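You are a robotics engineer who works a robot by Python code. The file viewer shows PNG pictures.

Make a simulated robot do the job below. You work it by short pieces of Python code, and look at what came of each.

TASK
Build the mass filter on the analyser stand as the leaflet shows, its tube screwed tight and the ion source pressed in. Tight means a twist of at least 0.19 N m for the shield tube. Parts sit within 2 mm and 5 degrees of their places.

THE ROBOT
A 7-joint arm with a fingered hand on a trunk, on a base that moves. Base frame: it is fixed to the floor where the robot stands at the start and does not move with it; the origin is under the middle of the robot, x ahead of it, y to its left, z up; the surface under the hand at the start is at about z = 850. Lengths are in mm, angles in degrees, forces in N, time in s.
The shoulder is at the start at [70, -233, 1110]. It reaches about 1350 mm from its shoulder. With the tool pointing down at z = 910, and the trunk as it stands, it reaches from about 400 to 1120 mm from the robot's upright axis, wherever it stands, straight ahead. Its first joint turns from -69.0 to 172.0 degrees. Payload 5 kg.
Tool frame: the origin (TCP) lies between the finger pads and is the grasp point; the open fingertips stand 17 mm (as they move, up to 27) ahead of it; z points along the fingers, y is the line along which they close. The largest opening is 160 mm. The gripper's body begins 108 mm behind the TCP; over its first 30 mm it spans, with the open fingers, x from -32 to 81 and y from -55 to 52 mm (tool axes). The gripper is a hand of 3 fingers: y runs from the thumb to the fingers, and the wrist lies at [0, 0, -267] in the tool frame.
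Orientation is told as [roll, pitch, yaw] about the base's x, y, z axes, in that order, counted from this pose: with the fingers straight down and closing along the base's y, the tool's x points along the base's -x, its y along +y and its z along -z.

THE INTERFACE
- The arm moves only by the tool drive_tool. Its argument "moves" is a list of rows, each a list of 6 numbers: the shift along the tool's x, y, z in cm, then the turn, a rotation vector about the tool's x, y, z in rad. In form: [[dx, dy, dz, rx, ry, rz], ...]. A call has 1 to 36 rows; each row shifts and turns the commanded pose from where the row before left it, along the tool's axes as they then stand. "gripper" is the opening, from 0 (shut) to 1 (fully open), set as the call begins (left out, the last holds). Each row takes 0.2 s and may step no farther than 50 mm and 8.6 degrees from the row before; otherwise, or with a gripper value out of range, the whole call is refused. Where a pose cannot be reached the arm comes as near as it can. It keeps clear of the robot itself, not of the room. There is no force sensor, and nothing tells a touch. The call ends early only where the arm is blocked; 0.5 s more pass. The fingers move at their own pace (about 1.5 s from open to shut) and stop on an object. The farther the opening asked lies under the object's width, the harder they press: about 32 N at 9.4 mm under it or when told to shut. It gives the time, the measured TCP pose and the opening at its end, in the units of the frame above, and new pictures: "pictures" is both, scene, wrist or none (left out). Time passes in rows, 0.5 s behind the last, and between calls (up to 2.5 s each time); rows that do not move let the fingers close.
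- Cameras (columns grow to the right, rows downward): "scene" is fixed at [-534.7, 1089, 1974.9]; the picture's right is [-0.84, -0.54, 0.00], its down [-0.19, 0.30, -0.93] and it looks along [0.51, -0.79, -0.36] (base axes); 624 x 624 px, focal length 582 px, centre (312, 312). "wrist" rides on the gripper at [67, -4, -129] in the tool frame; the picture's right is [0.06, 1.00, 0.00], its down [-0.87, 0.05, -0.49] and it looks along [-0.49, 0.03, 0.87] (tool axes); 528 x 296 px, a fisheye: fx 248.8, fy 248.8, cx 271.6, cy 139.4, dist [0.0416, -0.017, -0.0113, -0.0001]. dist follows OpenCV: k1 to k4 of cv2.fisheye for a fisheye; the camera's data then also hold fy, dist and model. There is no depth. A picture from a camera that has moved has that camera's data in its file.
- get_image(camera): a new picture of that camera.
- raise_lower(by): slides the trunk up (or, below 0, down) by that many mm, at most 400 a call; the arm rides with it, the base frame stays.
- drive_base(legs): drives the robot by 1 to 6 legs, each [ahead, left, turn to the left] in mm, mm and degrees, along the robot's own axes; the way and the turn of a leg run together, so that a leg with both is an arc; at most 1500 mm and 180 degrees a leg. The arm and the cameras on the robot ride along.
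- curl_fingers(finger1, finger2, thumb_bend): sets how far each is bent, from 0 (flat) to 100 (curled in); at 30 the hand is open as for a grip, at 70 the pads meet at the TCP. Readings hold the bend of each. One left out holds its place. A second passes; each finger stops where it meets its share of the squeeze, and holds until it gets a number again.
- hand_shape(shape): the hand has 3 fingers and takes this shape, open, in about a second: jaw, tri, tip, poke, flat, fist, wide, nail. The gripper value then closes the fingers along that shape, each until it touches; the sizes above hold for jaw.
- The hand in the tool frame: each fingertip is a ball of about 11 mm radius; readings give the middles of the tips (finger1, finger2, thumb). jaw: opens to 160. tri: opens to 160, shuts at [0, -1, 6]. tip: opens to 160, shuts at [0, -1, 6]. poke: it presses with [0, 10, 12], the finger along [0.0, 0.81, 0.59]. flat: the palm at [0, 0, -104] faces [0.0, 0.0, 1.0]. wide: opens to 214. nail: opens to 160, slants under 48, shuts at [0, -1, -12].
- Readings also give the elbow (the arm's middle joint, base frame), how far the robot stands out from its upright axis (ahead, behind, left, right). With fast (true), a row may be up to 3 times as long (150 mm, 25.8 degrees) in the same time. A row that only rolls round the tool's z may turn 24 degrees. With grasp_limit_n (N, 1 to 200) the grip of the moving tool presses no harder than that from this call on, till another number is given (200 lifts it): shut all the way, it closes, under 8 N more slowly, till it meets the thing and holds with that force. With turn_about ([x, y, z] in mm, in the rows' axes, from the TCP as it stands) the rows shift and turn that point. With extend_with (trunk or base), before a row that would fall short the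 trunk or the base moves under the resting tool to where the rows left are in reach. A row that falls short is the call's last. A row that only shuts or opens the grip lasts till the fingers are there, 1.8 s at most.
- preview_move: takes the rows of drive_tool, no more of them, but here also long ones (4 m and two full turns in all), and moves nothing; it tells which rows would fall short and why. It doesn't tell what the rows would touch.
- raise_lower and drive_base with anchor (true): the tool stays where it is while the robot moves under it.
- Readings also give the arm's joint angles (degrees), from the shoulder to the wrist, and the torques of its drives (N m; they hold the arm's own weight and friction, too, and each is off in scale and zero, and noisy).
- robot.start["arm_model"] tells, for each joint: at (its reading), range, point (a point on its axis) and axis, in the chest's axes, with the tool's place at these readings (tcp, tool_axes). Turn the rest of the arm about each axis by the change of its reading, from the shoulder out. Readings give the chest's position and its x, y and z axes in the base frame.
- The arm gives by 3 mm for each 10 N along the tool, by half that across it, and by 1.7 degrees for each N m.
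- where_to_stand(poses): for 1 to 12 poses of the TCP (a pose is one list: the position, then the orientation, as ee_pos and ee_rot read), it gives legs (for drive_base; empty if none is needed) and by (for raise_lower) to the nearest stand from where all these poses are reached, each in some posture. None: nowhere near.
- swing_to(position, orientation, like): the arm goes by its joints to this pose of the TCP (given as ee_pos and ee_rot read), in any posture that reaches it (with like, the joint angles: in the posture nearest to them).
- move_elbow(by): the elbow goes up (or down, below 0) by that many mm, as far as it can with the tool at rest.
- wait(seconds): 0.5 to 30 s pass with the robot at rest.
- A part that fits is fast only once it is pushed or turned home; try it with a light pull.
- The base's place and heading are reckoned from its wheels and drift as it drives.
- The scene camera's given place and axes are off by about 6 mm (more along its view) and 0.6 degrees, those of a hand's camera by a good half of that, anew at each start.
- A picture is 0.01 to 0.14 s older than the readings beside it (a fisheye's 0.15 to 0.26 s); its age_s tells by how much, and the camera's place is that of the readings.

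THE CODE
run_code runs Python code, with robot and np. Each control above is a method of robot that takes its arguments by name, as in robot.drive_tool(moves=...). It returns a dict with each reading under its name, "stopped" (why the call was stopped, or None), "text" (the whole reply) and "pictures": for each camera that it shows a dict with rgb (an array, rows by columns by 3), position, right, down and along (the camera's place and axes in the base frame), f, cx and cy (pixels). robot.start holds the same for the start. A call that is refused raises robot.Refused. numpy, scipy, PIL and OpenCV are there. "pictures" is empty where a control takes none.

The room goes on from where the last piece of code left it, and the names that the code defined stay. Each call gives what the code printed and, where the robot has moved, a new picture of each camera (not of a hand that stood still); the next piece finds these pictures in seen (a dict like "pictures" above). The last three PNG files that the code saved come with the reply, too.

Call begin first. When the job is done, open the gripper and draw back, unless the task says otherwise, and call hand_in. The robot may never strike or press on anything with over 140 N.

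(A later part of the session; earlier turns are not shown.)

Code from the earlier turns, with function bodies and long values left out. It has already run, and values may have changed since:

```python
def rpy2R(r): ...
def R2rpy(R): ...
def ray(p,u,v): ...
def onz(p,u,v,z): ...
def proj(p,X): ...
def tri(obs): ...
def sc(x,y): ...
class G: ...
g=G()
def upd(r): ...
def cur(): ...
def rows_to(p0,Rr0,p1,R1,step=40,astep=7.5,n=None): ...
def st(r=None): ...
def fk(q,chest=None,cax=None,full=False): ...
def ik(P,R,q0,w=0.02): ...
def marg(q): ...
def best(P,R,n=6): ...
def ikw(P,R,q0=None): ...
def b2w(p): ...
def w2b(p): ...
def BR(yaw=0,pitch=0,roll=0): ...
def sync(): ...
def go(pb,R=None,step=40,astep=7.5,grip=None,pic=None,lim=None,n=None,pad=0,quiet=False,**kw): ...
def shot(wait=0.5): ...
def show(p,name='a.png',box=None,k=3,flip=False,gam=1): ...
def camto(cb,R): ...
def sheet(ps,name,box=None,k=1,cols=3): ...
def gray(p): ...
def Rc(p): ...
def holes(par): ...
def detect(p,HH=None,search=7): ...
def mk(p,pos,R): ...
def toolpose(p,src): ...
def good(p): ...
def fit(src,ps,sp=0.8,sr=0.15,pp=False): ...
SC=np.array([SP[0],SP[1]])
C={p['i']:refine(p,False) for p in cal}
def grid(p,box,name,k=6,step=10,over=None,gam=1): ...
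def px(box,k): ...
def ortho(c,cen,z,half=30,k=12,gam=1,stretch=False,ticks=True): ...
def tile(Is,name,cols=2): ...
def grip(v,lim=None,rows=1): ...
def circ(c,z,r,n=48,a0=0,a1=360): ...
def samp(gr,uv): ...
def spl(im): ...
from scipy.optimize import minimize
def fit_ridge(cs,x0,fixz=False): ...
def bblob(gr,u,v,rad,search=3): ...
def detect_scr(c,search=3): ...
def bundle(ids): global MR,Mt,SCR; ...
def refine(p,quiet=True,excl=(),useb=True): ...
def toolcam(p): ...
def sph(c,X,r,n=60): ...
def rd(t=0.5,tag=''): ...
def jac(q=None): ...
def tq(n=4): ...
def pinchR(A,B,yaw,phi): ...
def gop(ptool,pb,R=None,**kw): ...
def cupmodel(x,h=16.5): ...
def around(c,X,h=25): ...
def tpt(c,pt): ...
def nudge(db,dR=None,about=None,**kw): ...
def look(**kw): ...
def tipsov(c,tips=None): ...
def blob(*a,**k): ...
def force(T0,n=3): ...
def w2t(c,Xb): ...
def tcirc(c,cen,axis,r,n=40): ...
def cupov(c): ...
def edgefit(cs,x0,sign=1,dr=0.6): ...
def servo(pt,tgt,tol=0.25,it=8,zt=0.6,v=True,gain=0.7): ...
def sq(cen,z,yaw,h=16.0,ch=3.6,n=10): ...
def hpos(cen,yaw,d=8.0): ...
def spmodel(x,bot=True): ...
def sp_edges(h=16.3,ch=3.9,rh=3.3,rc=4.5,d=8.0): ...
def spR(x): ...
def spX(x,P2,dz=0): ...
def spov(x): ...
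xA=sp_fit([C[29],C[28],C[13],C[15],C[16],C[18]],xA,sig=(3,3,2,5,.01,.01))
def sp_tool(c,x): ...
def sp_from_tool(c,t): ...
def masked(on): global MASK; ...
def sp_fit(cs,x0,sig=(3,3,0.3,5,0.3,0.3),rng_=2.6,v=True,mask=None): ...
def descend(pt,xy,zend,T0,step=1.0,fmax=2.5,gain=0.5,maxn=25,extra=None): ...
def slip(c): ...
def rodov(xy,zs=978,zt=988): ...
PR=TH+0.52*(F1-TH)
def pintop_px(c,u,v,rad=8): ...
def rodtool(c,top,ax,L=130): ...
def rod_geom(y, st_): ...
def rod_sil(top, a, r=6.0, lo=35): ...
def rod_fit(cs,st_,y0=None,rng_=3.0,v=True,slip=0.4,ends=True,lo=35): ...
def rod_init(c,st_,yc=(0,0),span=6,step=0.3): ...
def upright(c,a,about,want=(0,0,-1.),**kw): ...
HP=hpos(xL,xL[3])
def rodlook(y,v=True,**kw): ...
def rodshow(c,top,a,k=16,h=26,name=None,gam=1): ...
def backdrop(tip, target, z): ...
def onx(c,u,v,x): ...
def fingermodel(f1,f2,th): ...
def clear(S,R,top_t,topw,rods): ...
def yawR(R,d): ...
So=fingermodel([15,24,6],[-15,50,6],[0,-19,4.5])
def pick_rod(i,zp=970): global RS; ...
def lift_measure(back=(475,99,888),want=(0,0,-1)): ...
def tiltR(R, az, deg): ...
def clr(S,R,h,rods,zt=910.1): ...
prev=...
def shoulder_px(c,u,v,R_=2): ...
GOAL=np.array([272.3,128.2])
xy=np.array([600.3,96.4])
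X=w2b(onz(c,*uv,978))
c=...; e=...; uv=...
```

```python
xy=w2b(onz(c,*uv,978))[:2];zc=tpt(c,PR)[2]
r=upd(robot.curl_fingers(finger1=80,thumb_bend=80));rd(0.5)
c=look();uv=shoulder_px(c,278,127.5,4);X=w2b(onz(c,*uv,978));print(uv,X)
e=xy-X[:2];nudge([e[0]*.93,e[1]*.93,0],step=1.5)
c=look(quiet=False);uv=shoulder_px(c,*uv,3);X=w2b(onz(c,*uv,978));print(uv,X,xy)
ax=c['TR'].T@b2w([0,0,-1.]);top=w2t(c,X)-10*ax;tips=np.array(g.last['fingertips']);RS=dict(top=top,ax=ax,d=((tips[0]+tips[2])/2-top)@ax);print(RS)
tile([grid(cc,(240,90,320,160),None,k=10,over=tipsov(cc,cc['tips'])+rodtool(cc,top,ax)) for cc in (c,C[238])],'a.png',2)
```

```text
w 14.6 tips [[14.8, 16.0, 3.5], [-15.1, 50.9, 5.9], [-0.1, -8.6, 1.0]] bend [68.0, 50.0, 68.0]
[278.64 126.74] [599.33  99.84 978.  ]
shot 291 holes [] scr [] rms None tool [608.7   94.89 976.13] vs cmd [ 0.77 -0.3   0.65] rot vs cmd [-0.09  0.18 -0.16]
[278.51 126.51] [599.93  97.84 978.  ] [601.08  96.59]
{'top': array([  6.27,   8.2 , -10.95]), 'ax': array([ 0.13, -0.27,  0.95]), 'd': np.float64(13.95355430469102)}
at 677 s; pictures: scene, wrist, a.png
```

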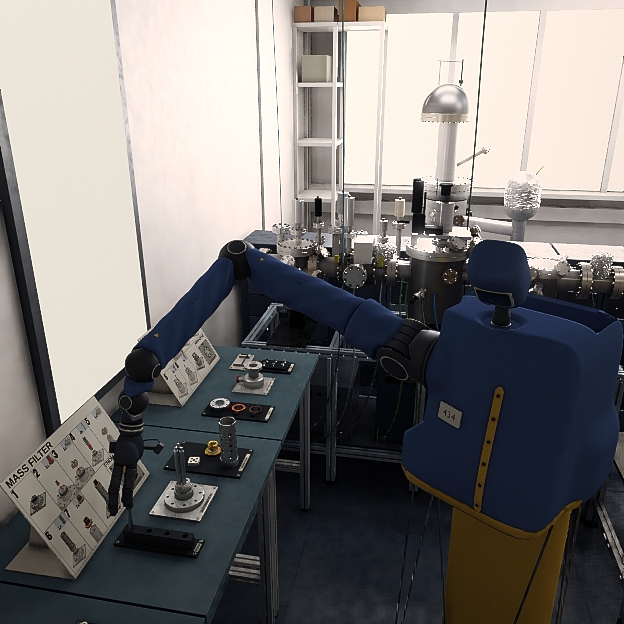

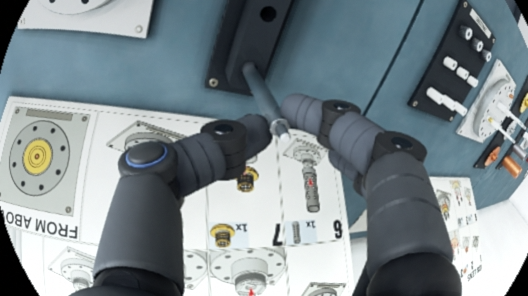

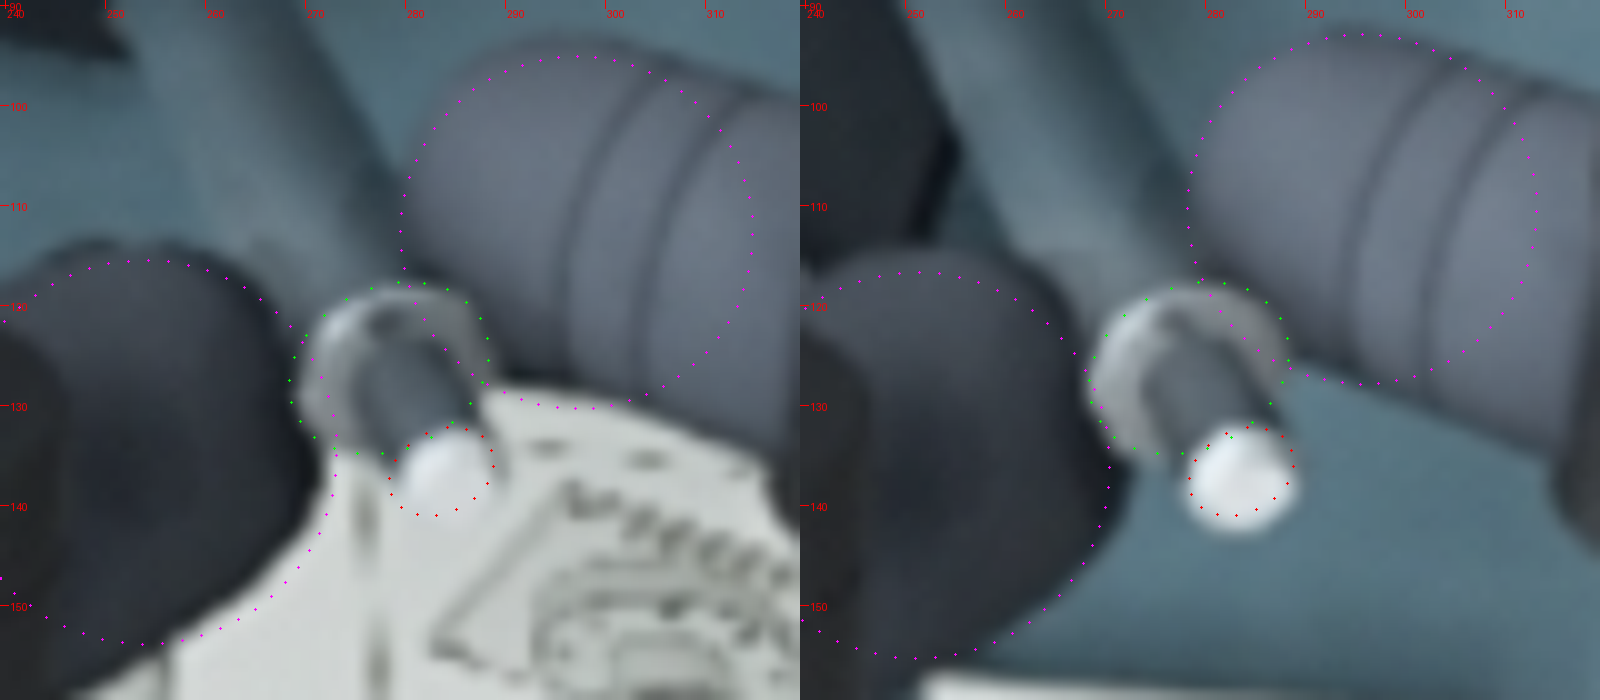

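```python
RS=dict(top=np.array([6.15,8.2,-11.7]),ax=ax,d=15.3)
c,y,top,a=lift_measure();Rv=c['TR'].copy()
Sg=fingermodel(*g.last['fingertips']);print(top,a)
for deg in (2.5,3):
  for az in (220,225,230):
    print('rod4',deg,az,[(psi,clr(Sg,tiltR(yawR(Rv,psi-15),az,deg),2,[0,1,3]),clr(So,tiltR(yawR(Rv,psi-15),az,deg),2,[0,1,3])) for psi in range(9,22,2)])
```

```text
shot 292 holes [0, 1, 2, 3, 4, 5] scr [0, 5] rms 0.078 tool [ 475.45   85.16 1040.92] vs cmd [ 2.09 -2.05  1.  ] rot vs cmd [-0.08  0.09 -0.14]
rod y [-0.11  0.82 -0.11  0.13 -0.08 -0.01] tip [ 22.94 -28.76 112.16] wts [[0.49, 0.7, 1.5]] axis [ 0.   -0.01 -1.  ]
[0.81 0.2  0.  ]
 w 14.5 tips [[14.8, 16.0, 3.5], [-15.1, 50.9, 5.9], [-0.1, -8.6, 1.0]] bend [68.0, 50.0, 68.0]
rod y [-0.22  0.92 -0.13  0.11 -0.1  -0.08] tip [ 23.14 -28.94 112.06] wts [[0.47, 0.7, 1.49]] axis [-0.   -0.01 -1.  ]
[ 0.37 -0.1   0.  ]
 w 14.5 tips [[14.8, 16.0, 3.5], [-15.1, 50.9, 5.9], [-0.1, -8.6, 1.0]] bend [68.0, 50.0, 68.0]
rod y [-0.33  0.97 -0.09  0.1  -0.07 -0.09] tip [ 23.37 -29.08 112.03] wts [[0.43, 0.7, 1.5]] axis [ 0.  0. -1.]
rod y [-0.59  0.98 -0.06  0.11 -0.03 -0.07] tip [ 23.93 -29.09 111.98] wts [[0.47, 0.7, 1.5]] axis [-0.  0. -1.]
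[  5.96   8.58 -11.66] [ 0.14 -0.29  0.95]
rod4 2.5 220 [(9, -1.1, -2.5), (11, -0.6, -1.8), (13, -1.0, -1.2), (15, -1.5, -0.5), (17, -2.0, 0.1), (19, -2.5, 0.8), (21, -3.1, 1.4)]
rod4 2.5 225 [(9, -1.2, -2.8), (11, -0.7, -2.1), (13, -0.8, -1.4), (15, -1.4, -0.8), (17, -1.9, -0.1), (19, -2.4, 0.5), (21, -2.9, 1.2)]
rod4 2.5 230 [(9, -1.4, -3.1), (11, -0.8, -2.4), (13, -0.8, -1.7), (15, -1.3, -1.1), (17, -1.8, -0.4), (19, -2.3, 0.3), (21, -2.9, 0.9)]
rod4 3 220 [(9, -0.1, -1.7), (11, 0.3, -1.0), (13, 0.0, -0.3), (15, -0.5, 0.3), (17, -1.1, 1.0), (19, -1.6, 1.7), (21, -2.1, 2.3)]
rod4 3 225 [(9, -0.3, -2.0), (11, 0.3, -1.3), (13, 0.1, -0.6), (15, -0.4, 0.0), (17, -0.9, 0.7), (19, -1.5, 1.4), (21, -2.0, 2.0)]
rod4 3 230 [(9, -0.5, -2.3), (11, 0.1, -1.6), (13, 0.2, -1.0), (15, -0.3, -0.3), (17, -0.8, 0.4), (19, -1.3, 1.1), (21, -1.9, 1.7)]
at 699 s; pictures: scene, wrist, a.png
```

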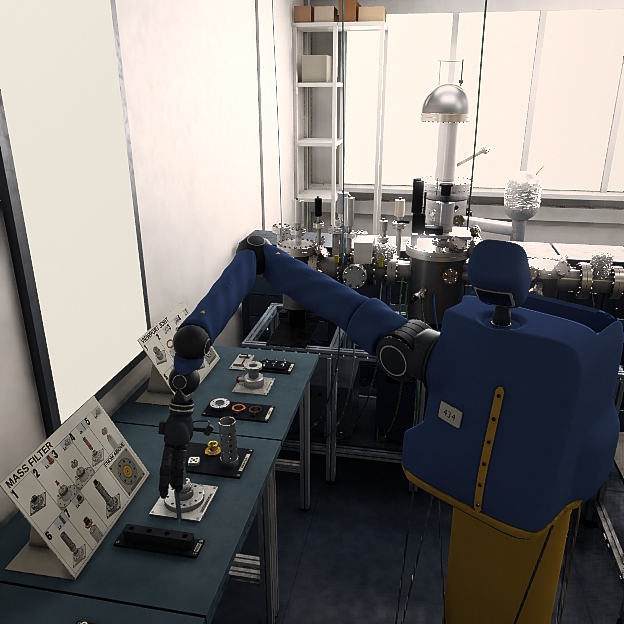

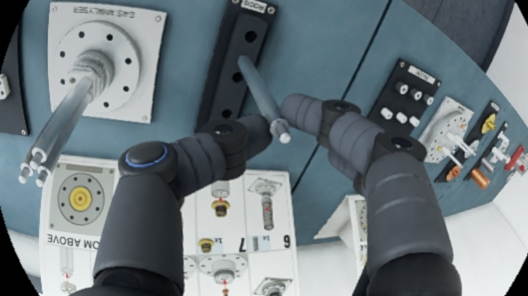

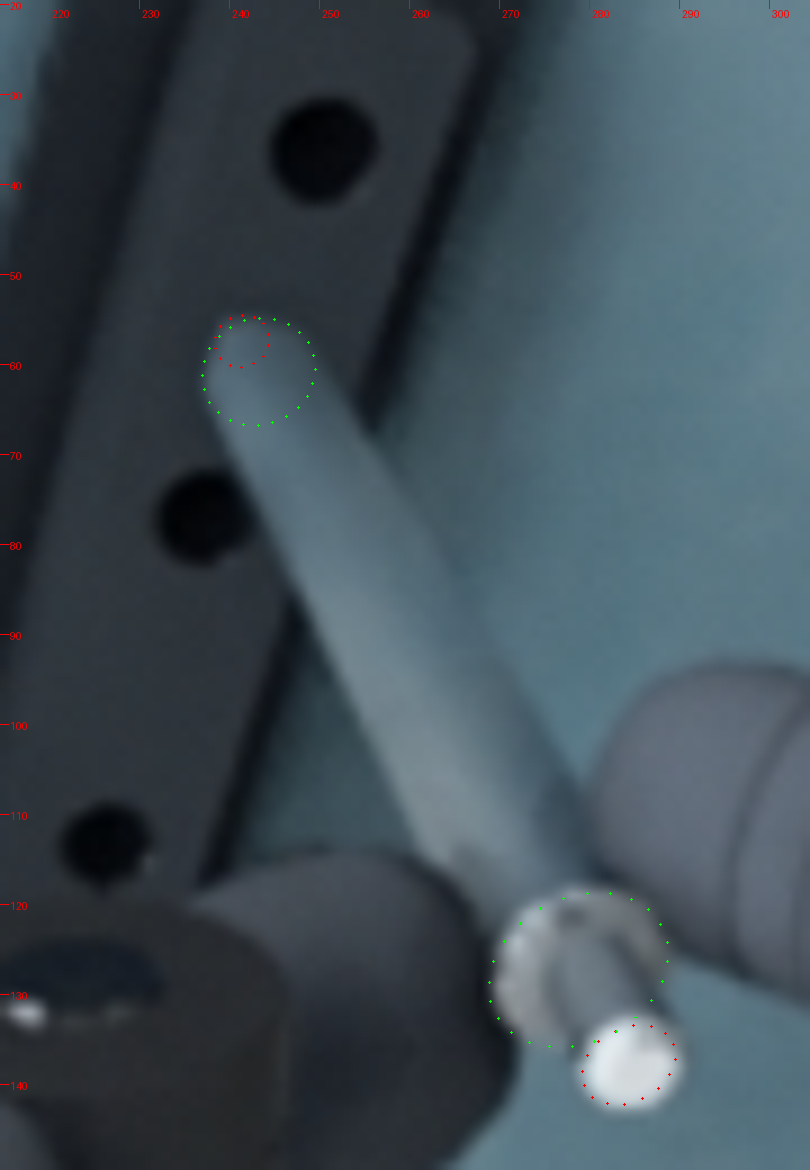

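```python
tip=top+a*g.L
Rp=tiltR(yawR(g.cR,-1),224,3.1)
gop(tip,w2b(g.cp+g.cR@tip),Rp,astep=1)
gop(tip,backdrop(tip,(475,99,888),922),step=5,quiet=True)
for k in range(3):
    c,y,top,a=rodlook(y);print(g.last['time']);rd(3)
nudge([0,-150,25],step=7);nudge([0,150,-25],step=7)
for k in range(2):
    c,y,top,a=rodlook(y);print(g.last['time'])
```

```text
t 700.0 at [ 470.6    77.29 1039.5 ] err [ 1.81 -4.18 -0.23] rot [-0.28 -0.19 -0.23] w 14.5 marg 19.0
rod y [-0.95  1.16 -0.07  0.12 -0.05 -0.11] tip [ 24.63 -29.42 111.76] wts [[0.35, 0.7, 1.5]] axis [ 0.03  0.03 -1.  ]
700.9
 w 14.5 tips [[14.8, 16.0, 3.5], [-15.1, 50.9, 5.9], [-0.1, -8.6, 1.0]] bend [68.0, 50.0, 68.0]
rod y [-0.95  1.13 -0.08  0.09 -0.05 -0.13] tip [ 24.61 -29.39 111.77] wts [[0.34, 0.7, 1.5]] axis [ 0.03  0.03 -1.  ]
704.4
 w 14.5 tips [[14.8, 16.0, 3.5], [-15.1, 50.9, 5.9], [-0.1, -8.6, 1.0]] bend [68.0, 50.0, 68.0]
rod y [-0.96  1.12 -0.08  0.08 -0.06 -0.14] tip [ 24.64 -29.38 111.77] wts [[0.35, 0.7, 1.5]] axis [ 0.03  0.03 -1.  ]
707.9
 w 14.5 tips [[14.8, 16.0, 3.5], [-15.1, 50.9, 5.9], [-0.1, -8.6, 1.0]] bend [68.0, 50.0, 68.0]
rod y [-1.28  1.01 -0.01  0.15  0.   -0.12] tip [ 25.35 -29.11 111.81] wts [[0.35, 0.7, 1.42]] axis [ 0.02  0.03 -1.  ]
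721.1
rod y [-1.47  1.06 -0.02  0.14 -0.01 -0.13] tip [ 25.71 -29.21 111.71] wts [[0.38, 0.7, 1.35]] axis [ 0.02  0.03 -1.  ]
721.6
at 722 s; pictures: scene, wrist
```

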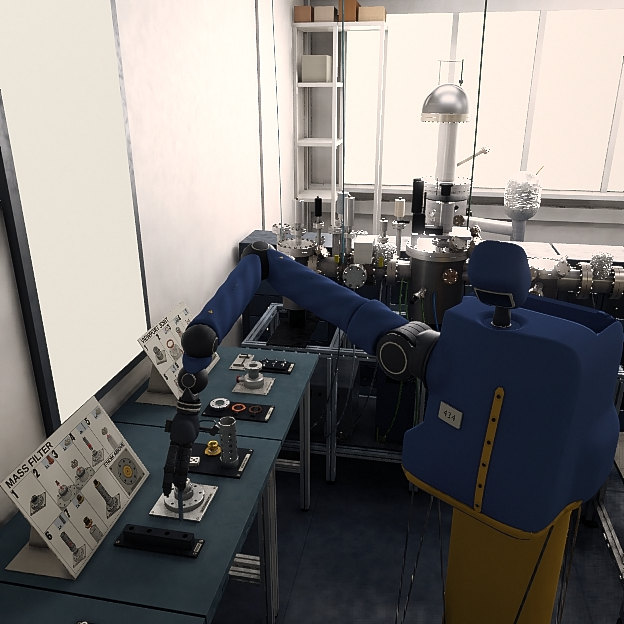

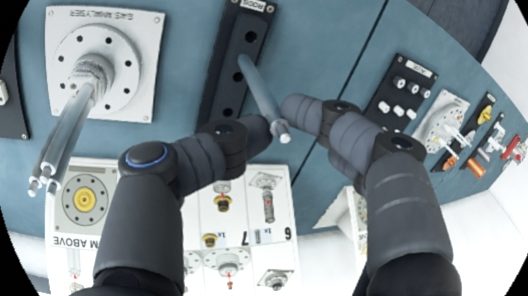

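```python
tip=top+a*g.L+[0.3,0,0];a=(tip-top)/np.linalg.norm(tip-top)
want=np.array([np.cos(np.radians(44)),np.sin(np.radians(44)),0])*np.tan(np.radians(3.3))+[0,0,-1]
print(upright(c,a,tip,want))
nudge([0,0,38],step=10)
gop(tip,[495,-95,960],step=12)
c=look(quiet=False);e=np.r_[HP[2]+[-2.5,-2.5],950]-tpt(c,tip);nudge(e,step=6)
c=look();e=np.r_[HP[2]+[-1,-1],932]-tpt(c,tip);nudge(e,step=6)
c=servo(tip,[*HP[2],925],tol=0.5,zt=0.8,it=2)
print(w2b(c['TR']@a),clr(Sg,c['TR'],2,[0,1,3]))
def endedge(c,top,a,v=False):
    tc=toolcam(c);P,N,K=rod_sil(top,a);P,N=P[K==2][5:12],N[K==2][5:12];uv=proj(tc,P);nn=proj(tc,P+.1*N)-uv;nn/=np.linalg.norm(nn,axis=1)[:,None]
    ss=np.arange(-4,4.01,.25);G_=spl(gray(c));pr=np.array([samp(G_,uv+nn*s_).mean() for s_ in ss]);d=-np.gradient(pr,ss);j=d.argmax()
    if v: print(pr[::2].round(0))
    w=np.clip(d-0.5*d[j],0,None);return round(float((w*ss).sum()/w.sum()),2),round(float(d[j]),1)
print(endedge(c,top,a,True))
tile([rodshow(c,top,a,k=20,h=18),grid(c,(200,20,340,180),None,k=5,over=rodtool(c,top,a,g.L)+sum([rodov(HP[i],1030.6,1040.6) for i in (0,1,3)],[]))],'a.png',2)
```

```text
[ 0.55 -1.29 -0.03]
t 727.3 at [ 499.63 -105.32 1081.5 ] err [ 0.79 -1.98  3.5 ] rot [-0.34  0.18 -0.05] w 14.5 marg 18.0
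shot 301 holes [2, 3, 4, 5, 6, 7] scr [0, 1, 4, 5] rms 0.113 tool [ 499.73 -105.63 1080.81] vs cmd [ 0.89 -2.29  2.81] rot vs cmd [-0.32  0.16 -0.07]
  err [ 1.47  0.93 -7.3 ] [2, 3, 4, 5, 6, 7]
  err [-0.35 -0.5   0.39] [2, 3, 4, 5, 6, 7]
[ 0.04  0.04 -1.  ] 0.1
[175. 175. 175. 175. 175. 175. 174. 173. 171. 169. 166. 161. 155. 154.
 161. 175. 190.]
(1.43, 11.2)
at 733 s; pictures: scene, wrist, a.png
```

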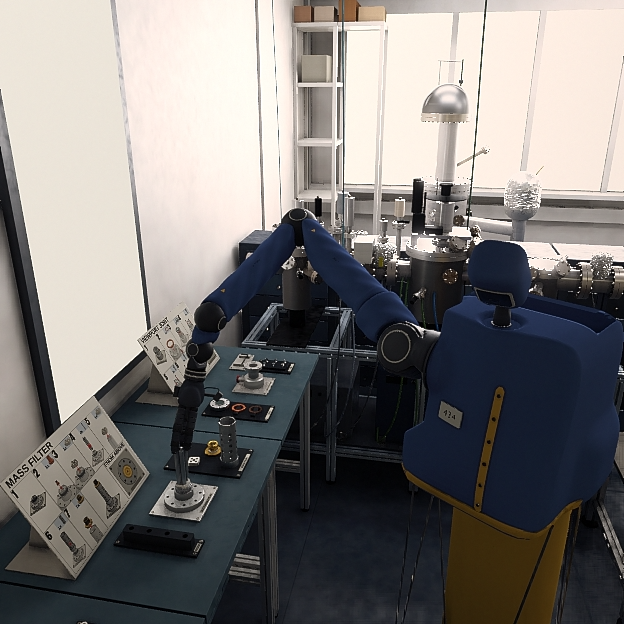

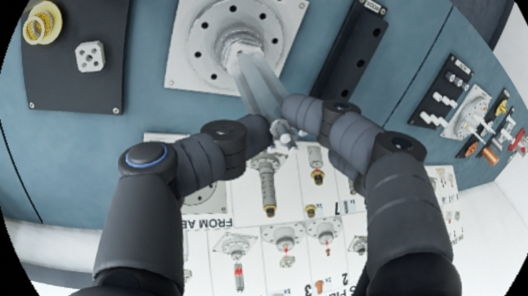

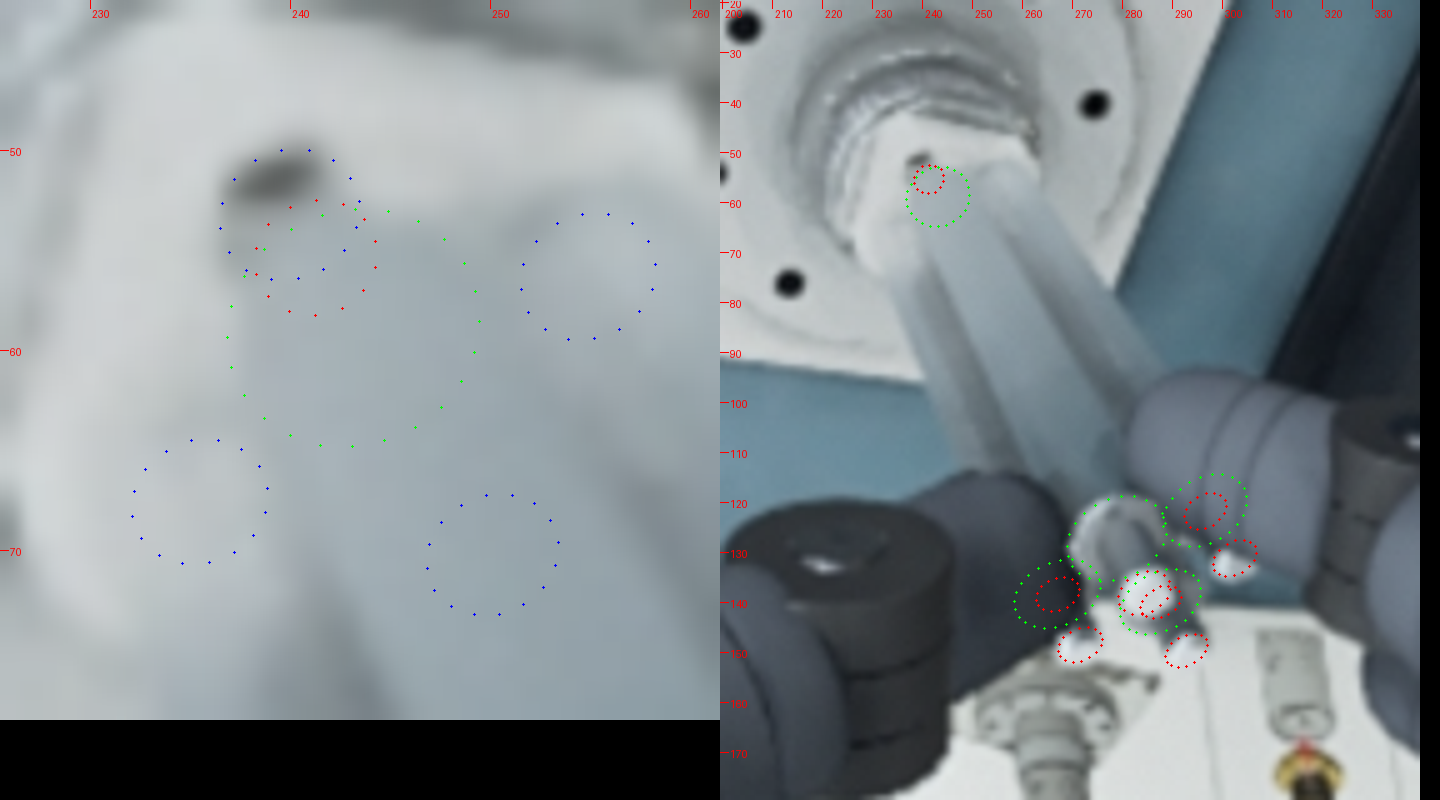

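```python
e=np.r_[HP[2],922]-tpt(c,tip);nudge(e);T0=tq(3).mean(0)
c=descend(tip,HP[2],915.0,T0,step=1.0,fmax=2.0)
tile([rodshow(c,top,a,k=20,h=18),grid(c,(240,90,330,180),None,k=8,over=rodtool(c,top,a,g.L)+sum([rodov(HP[i],1030.6,1040.6) for i in (0,1,3)],[]))],'a.png',2)
```

```text
[514.62 -80.47 921.01] F [-0.67 -0.28  1.  ] [2, 3, 4, 5, 6, 7] 
[514.18 -80.68 919.96] F [-1.05 -1.39  1.04] [2, 3, 4, 5, 6, 7] 
[514.76 -80.74 919.83] F [-1.11 -0.69  0.43] [2, 3, 4, 5, 6] 
[514.28 -80.99 919.02] F [-1.67 -1.2   1.76] [2, 3, 4, 5, 6, 7] 
[514.54 -80.27 917.63] F [-0.26 -0.41 -0.91] [2, 3, 4, 5, 6, 7] 
[514.85 -80.43 915.83] F [-1.15 -0.86  1.02] [2, 3, 4, 5, 6] 
[514.44 -80.68 914.88] F [-1.29 -0.96  1.09] [2, 3, 4, 5, 6, 7]
at 745 s; pictures: scene, wrist, a.png
```

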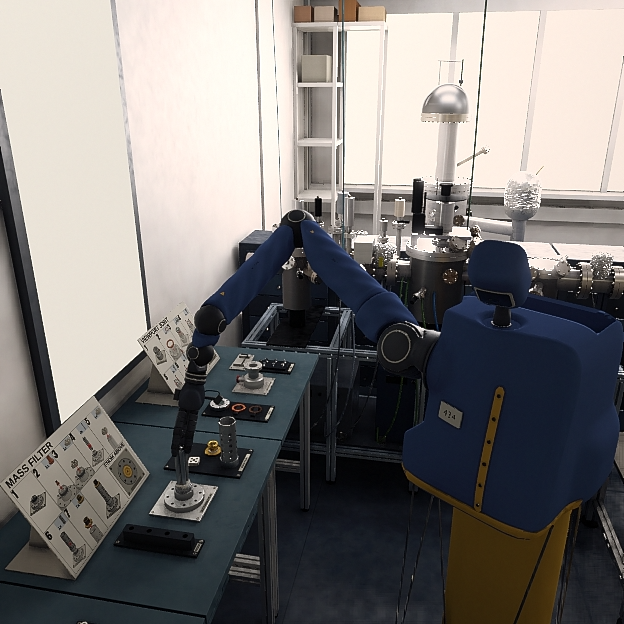

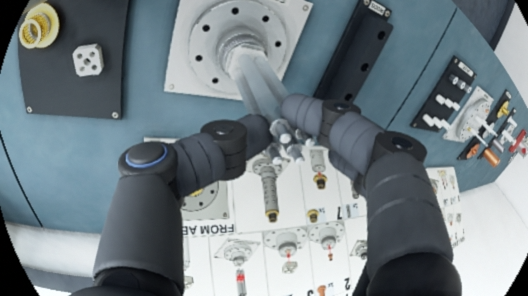

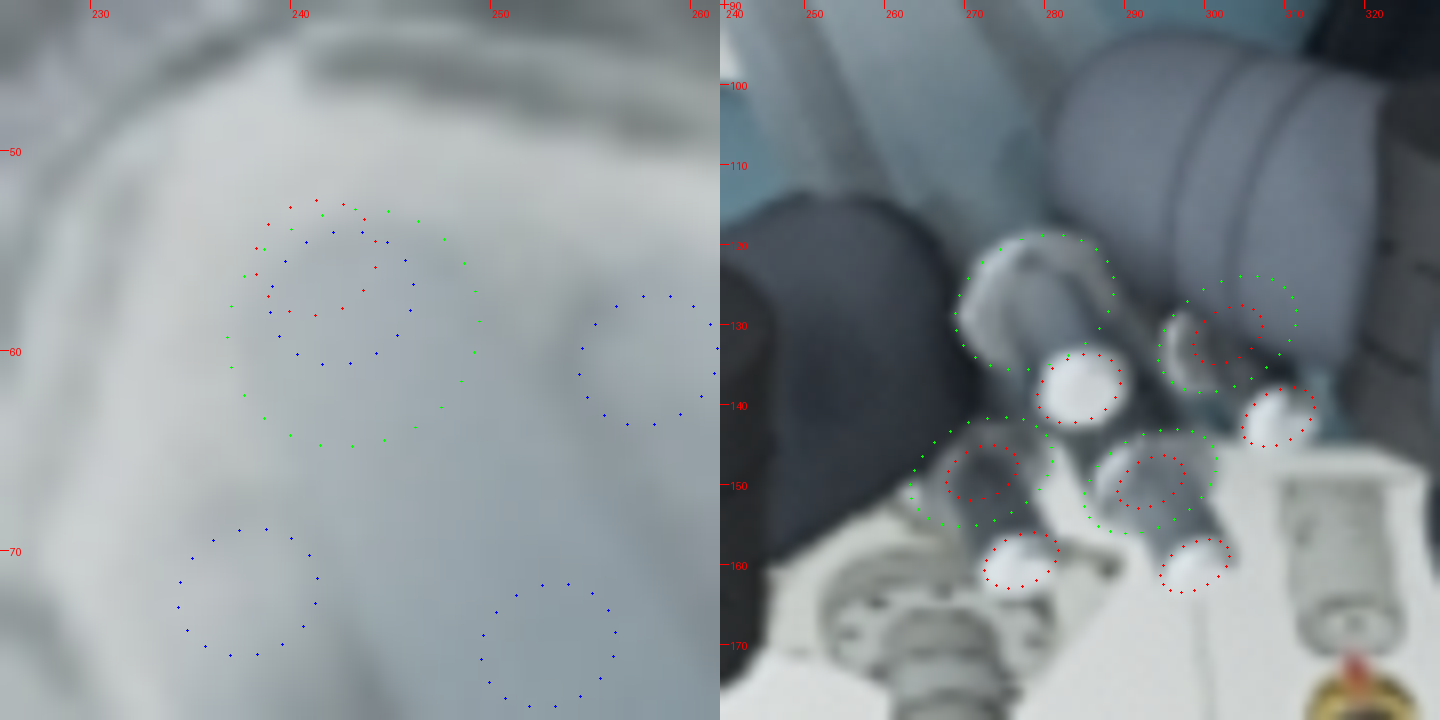

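```python
c=descend(tip,HP[2],910.3,T0,step=1.0,fmax=1.6)
allr=lambda:sum([rodov(HP[i],1030.6,1040.6) for i in range(4)],[])
I1=grid(c,(240,90,330,180),None,k=7,over=allr())
r=upd(robot.curl_fingers(finger1=65,thumb_bend=65));rd(1)
c=look();I2=grid(c,(240,90,330,180),None,k=7,over=allr())
nudge([-3,-3,6],step=2);nudge([-2,-2,40],step=5);c2=look(quiet=False)
tile([I1,I2,grid(c2,(235,60,325,150),None,k=7,over=allr())],'a.png',3)
```

```text
[514.4  -80.   913.75] F [-1.46 -0.63  0.68] [2, 3, 4, 5, 6, 7] 
[514.37 -79.99 913.79] F [-1.85 -1.31  1.36] [2, 3, 4, 5, 6, 7] 
[514.   -80.17 912.79] F [-2.27 -1.19  1.61] [2, 3, 4, 5, 6, 7] 
[514.75 -81.15 911.69] F [-1.89 -1.72  1.16] [2, 3, 4, 5, 6, 7] 
[514.13 -80.38 910.71] F [-1.43 -1.2   1.14] [2, 3, 4, 5, 6, 7] 
[514.55 -80.49 910.41] F [-1.07 -0.67 -1.33] [2, 3, 4, 5, 6, 7] 
[514.2  -80.56 909.67] F [-1.62 -1.25 -2.68] [2, 3, 4, 5, 6, 7] 
 w 30.6 tips [[15.1, 20.9, 6.4], [-15.1, 50.9, 5.9], [1.0, -22.0, 4.6]] bend [65.0, 50.0, 65.0]
shot 322 holes [2, 3, 4, 5, 6, 7] scr [0, 1, 5] rms 0.094 tool [ 512.65  -93.56 1072.34] vs cmd [ 0.03 -2.15  2.7 ] rot vs cmd [-0.28  0.13 -0.09]
at 762 s; pictures: scene, wrist, a.png
```

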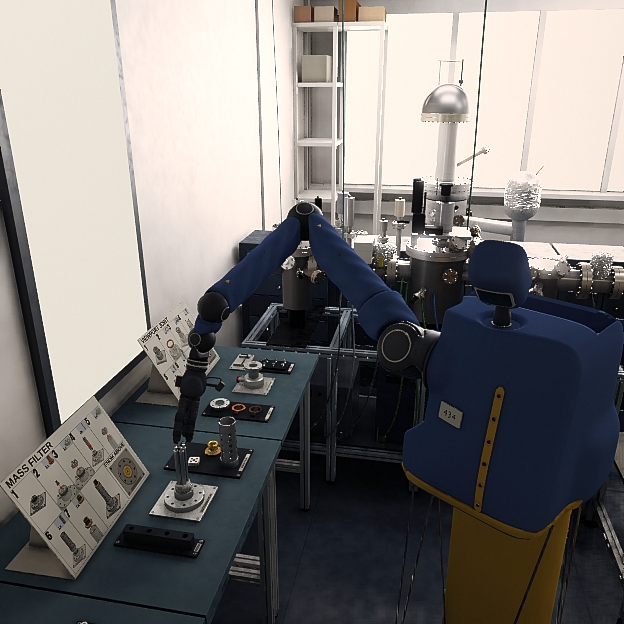

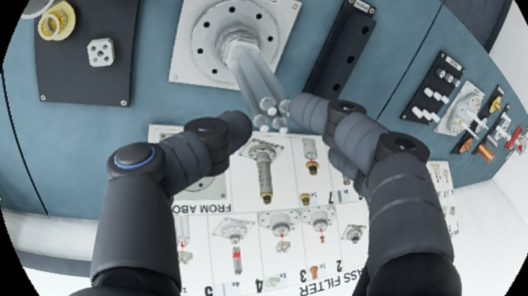

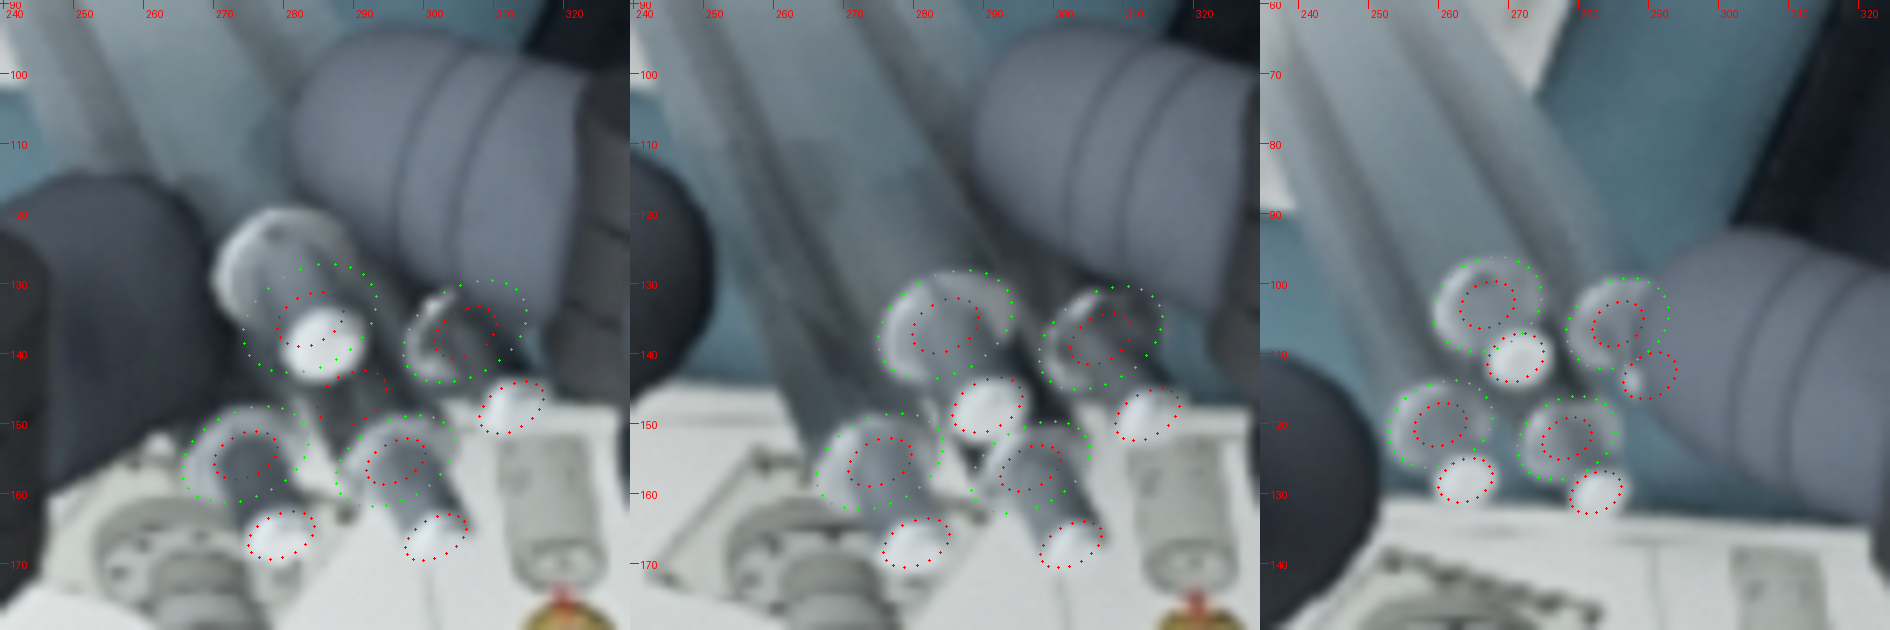

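```python
tc=toolcam(C[102])
print('nail f1',onx(tc,380,117,25),onx(tc,437,153,26),'thumb',onx(tc,161,127,11),onx(tc,95,161,14))
nudge([0,0,30]);r=upd(robot.hand_shape(shape='jaw'))
go([522,-73,1110],BR(90));r=upd(robot.move_elbow(by=40));st()
go([522,-73,1075],BR(90));c1=look(quiet=False)
go([522,-73,1085],BR(179));c2=look(quiet=False)
go([524,-73,1062],BR(179));c3=look(quiet=False)
go([524,-73,1075],BR(179,-15));c4=look(quiet=False)
tile([grid(c,around(c,b2w([*SC,1036]),32),None,k=7,over=allr()) for c in (c1,c2,c3,c4)],'a.png',4)
def pin_px(c,u,v):
    gr=gray(c);mm=np.linalg.norm(b2w([*SC,1040])-c['position'])/249;G_=spl(gr);ang=np.linspace(0,2*np.pi,36,endpoint=False)
    X0=w2b(onz(c,u,v,1040.6))[:2]
    f=lambda x:-np.clip(samp(G_,proj(c,circ(x,1040.6,2.5,36)))-samp(G_,proj(c,circ(x,1040.6,3.7,36))),-10,45).mean()
    x=minimize(f,X0,method='Nelder-Mead',options=dict(initial_simplex=np.vstack([X0,X0+np.eye(2)*.4]),xatol=.01)).x
    return proj(c,b2w([*x,1040.6]))[0]
PINS=[]
for h in HP:
    ob=[(c,*pin_px(c,*proj(c,b2w([*h,1040.6]))[0])) for c in (c1,c2,c3,c4)];X,e=tri(ob);PINS.append(w2b(X));print(w2b(X),w2b(X)[:2]-h,e,[w2b(onz(*o,1040.6))[:2]-h for o in ob])
PINS=np.array(PINS)
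```

```text
nail f1 [ 25.    57.3  -17.42] [ 26.    71.07 -53.08] thumb [ 11.   -58.91 -16.26] [ 14.   -75.46 -55.91]
t 766.3 at [ 521.92  -75.8  1112.7 ] err [-0.08 -2.8   2.7 ] rot [-0.1  0.3 -0.1] w 159.9 marg 16.0
t 767.3 pos [511.4, 129.8, 1112.5] rot [-0.1, 0.2, 112.4] w 159.9 stop None q [-6.8, 138.8, -25.9, 117.5, -38.1, 28.4, -1.6]
t 768.6 at [ 524.63  -74.76 1075.5 ] err [ 2.63 -1.76  0.5 ] rot [-0.1 -0.1 -0.1] w 159.9 marg 13.0
shot 323 holes [0, 3, 4, 5, 6, 7] scr [4, 6, 7] rms 0.301 tool [ 523.33  -73.48 1076.01] vs cmd [ 1.33 -0.48  1.01] rot vs cmd [-0.12 -0.08 -0.08]
t 772.6 at [ 522.44  -75.58 1086.4 ] err [ 0.44 -2.58  1.4 ] rot [-0.2  0.1 -0.1] w 159.9 marg 13.0
shot 324 holes [0, 1, 2, 5, 6, 7] scr [1, 2, 4] rms 0.156 tool [ 520.44  -74.41 1086.5 ] vs cmd [-1.56 -1.41  1.5 ] rot vs cmd [-0.22  0.12 -0.  ]
t 774.4 at [ 525.63  -74.95 1061.8 ] err [ 1.63 -1.95 -0.2 ] rot [-0.2  0.2 -0.1] w 159.9 marg 14.0
shot 325 holes [0, 1, 2, 5, 6, 7] scr [1, 2, 4] rms 0.191 tool [ 522.88  -73.88 1063.24] vs cmd [-1.12 -0.88  1.24] rot vs cmd [-0.19  0.12 -0.  ]
t 775.9 at [ 524.28  -74.29 1077.1 ] err [ 0.28 -1.29  2.1 ] rot [-0.19 -0.1   0.05] w 159.9 marg 15.0
shot 326 holes [1, 2, 5, 6] scr [2, 4] rms 0.179 tool [ 524.16  -72.98 1076.35] vs cmd [0.16 0.02 1.35] rot vs cmd [-0.18 -0.1   0.09]
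[ 530.54  -64.58 1041.04] [-0.19  0.25] [0.1, 0.24, 0.21, 0.18] [array([-0.24,  0.54]), array([-0.42,  0.04]), array([-0.14,  0.28]), array([-0.56,  0.45])]
[ 514.49  -64.41 1041.41] [-0.24  0.09] [0.21, 0.09, 0.05, 0.18] [array([-0.17,  0.3 ]), array([-0.68,  0.08]), array([-0.68,  0.18]), array([-0.98,  0.3 ])]
[ 514.65  -80.53 1041.78] [ 0.24 -0.02] [0.23, 0.13, 0.11, 0.12] [array([0.32, 0.25]), array([-0.36,  0.04]), array([-0.47, -0.17]), array([-0.71,  0.02])]
[ 530.25  -80.99 1040.97] [-0.16 -0.16] [0.22, 0.2, 0.02, 0.04] [array([-0.  , -0.19]), array([-0.43, -0.04]), array([-0.3, -0.2]), array([-0.45, -0.16])]
at 776 s; pictures: scene, wrist, a.png
```

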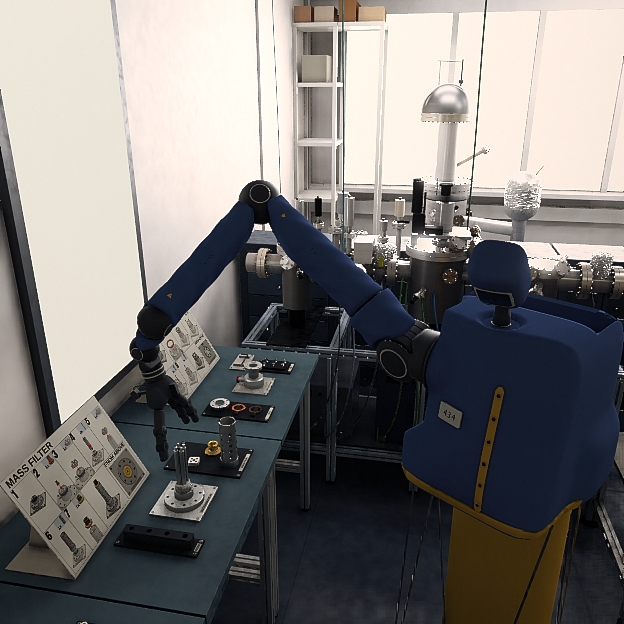

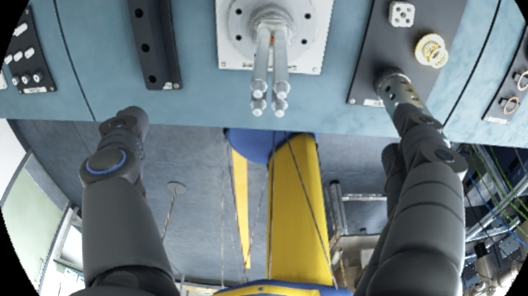

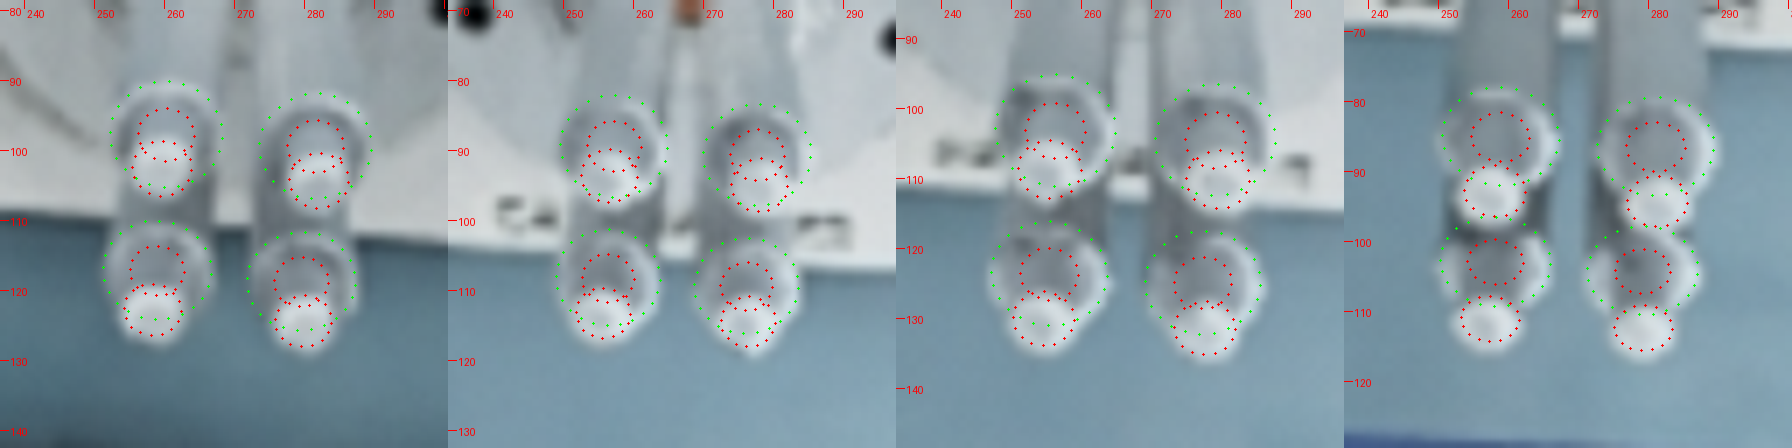

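```python
def yel(c): r=c['rgb'].astype(float);return r.mean(2)
cs=[C[i] for i in (13,14,15,17,28,29,87,102,103,105,130)]
xs,fv=fit_ridge([C[i] for i in (13,14,15,17,28,29,87,102)],[516.8,-306.1,893,13.5]);print(xs)
xf,fv=edgefit([C[i] for i in (13,14,15,17,28,29,87,102)],[516.8,-306.1,865,26]);print(xf)
def srcov(xy,zf=xf[2],zt=xs[2]): return [(circ(xy,zt,xs[3],40),'red'),(circ(xy,zf,26,60),'blue'),(circ(xy,856,23.3,60),'lime')]
tile([grid(C[i],around(C[i],b2w([516.8,-306.1,875]),h),None,k=k,over=srcov(xs[:2])) for i,h,k in ((102,48,6),(29,36,8),(13,29,10),(14,29,10),(130,29,10),(15,36,8))],'a.png',3)
```

```text
[ 516.88 -308.11  892.62   13.96]
[ 516.86 -307.88  866.25   26.41]
at 776 s; pictures: a.png
```

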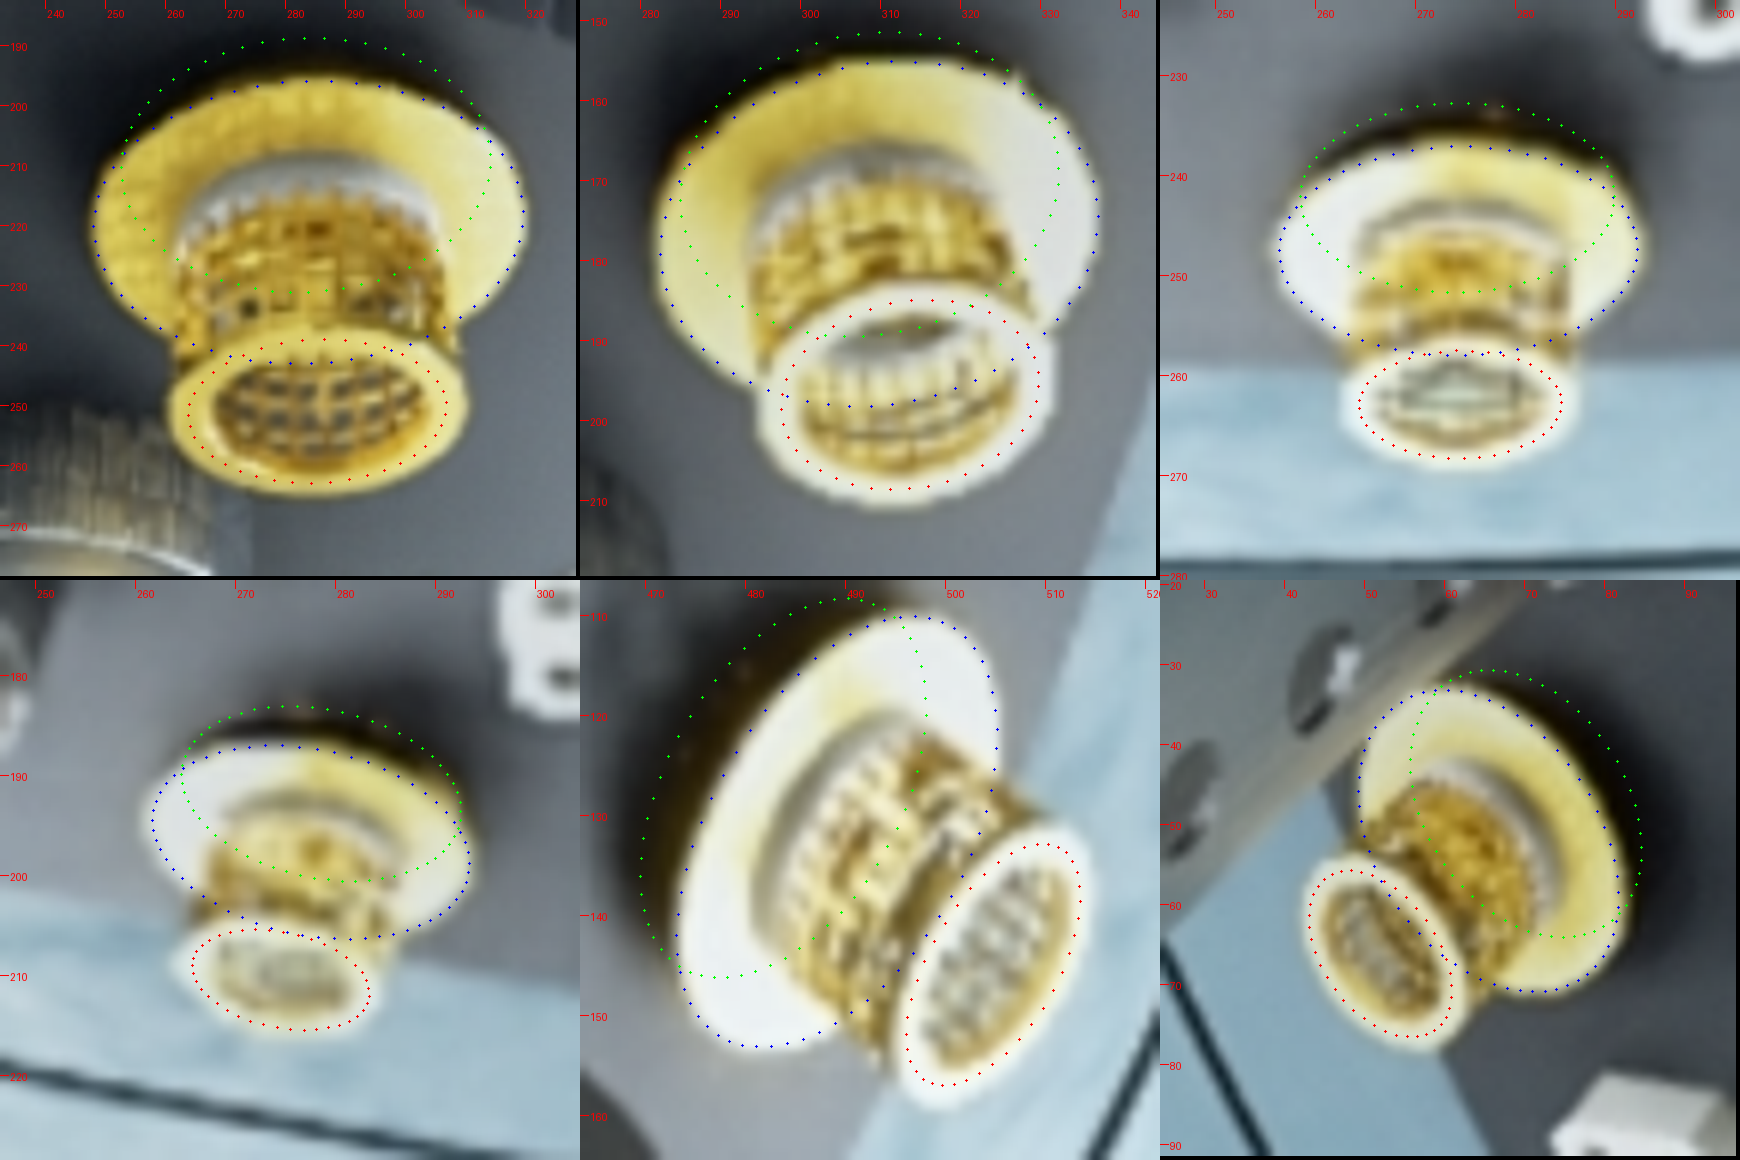

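```python
SRC=np.array([516.9,-308.0])
go([524,-73,1110],BR(179));go([565,-245,1100],BR(193))
r=upd(robot.hand_shape(shape='nail'));grip(44/160,lim=200);rd(1.5)
go([562,-244,905]);c=look(quiet=False);xA=sp_fit([c],xA,sig=(3,3,.05,5,.05,.05))
tg=xA[:2]+w2b(g.cR@[0.8,0,0])[:2];NP=np.array([0,-1.0,0.])
c=servo(NP,[*tg,876],tol=0.5,zt=1,it=3)
c=servo(NP,[*tg,866],tol=0.5,zt=1,it=2);T0=tq(3).mean(0)
print('source in tool',w2t(c,[*SRC,866]))
grid(c,(190,80,400,280),'a.png',k=5,over=spov(xA)+tipsov(c)+srcov(SRC),gam=0.7)
```

```text
t 777.9 at [ 523.8   -75.17 1112.2 ] err [-0.2  -2.17  2.2 ] rot [-0.2  0.1  0. ] w 159.9 marg 13.0
t 780.0 at [ 566.84 -248.54 1102.5 ] err [ 1.84 -3.54  2.5 ] rot [-0.05  0.19  0.1 ] w 159.9 marg 11.0
grip 0.275 w 41.9 tips [[15.3, 30.8, -11.6], [-14.9, 31.2, -12.2], [0.2, -33.7, -12.6]] bend [64.0, 64.0, 50.0] None
 w 41.9 tips [[15.7, 32.0, -12.4], [-14.3, 31.6, -11.9], [0.2, -33.7, -12.6]] bend [63.0, 63.0, 50.0]
t 787.3 at [ 565.75 -245.92  907.  ] err [ 3.75 -1.92  2.  ] rot [-0.05  0.19  0.1 ] w 41.9 marg 27.0
shot 327 holes [0, 1, 5, 6, 7] scr [1, 3] rms 0.172 tool [ 563.34 -245.72  906.77] vs cmd [ 1.34 -1.72  1.77] rot vs cmd [-0.    0.1   0.09]
spacer [ 559.2  -244.55  868.02    9.8     0.     -0.  ] offs [0.14 0.05 0.04] n [155] sd [0.06 0.05 0.05 0.32 0.05 0.05]
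  err [ -3.41   0.14 -29.94] [0, 1, 5, 6, 7]
  err [ 1.88  0.9  -1.23] [0, 1, 6]
  err [0.18 0.61 0.43] [0, 1, 6, 7]
  err [ 0.17  0.66 -9.55] [0, 1, 6, 7]
  err [-0.12 -0.8  -0.29] [0, 1, 4, 7]
source in tool [-56.66  51.97   0.53]
at 796 s; pictures: scene, wrist, a.png
```

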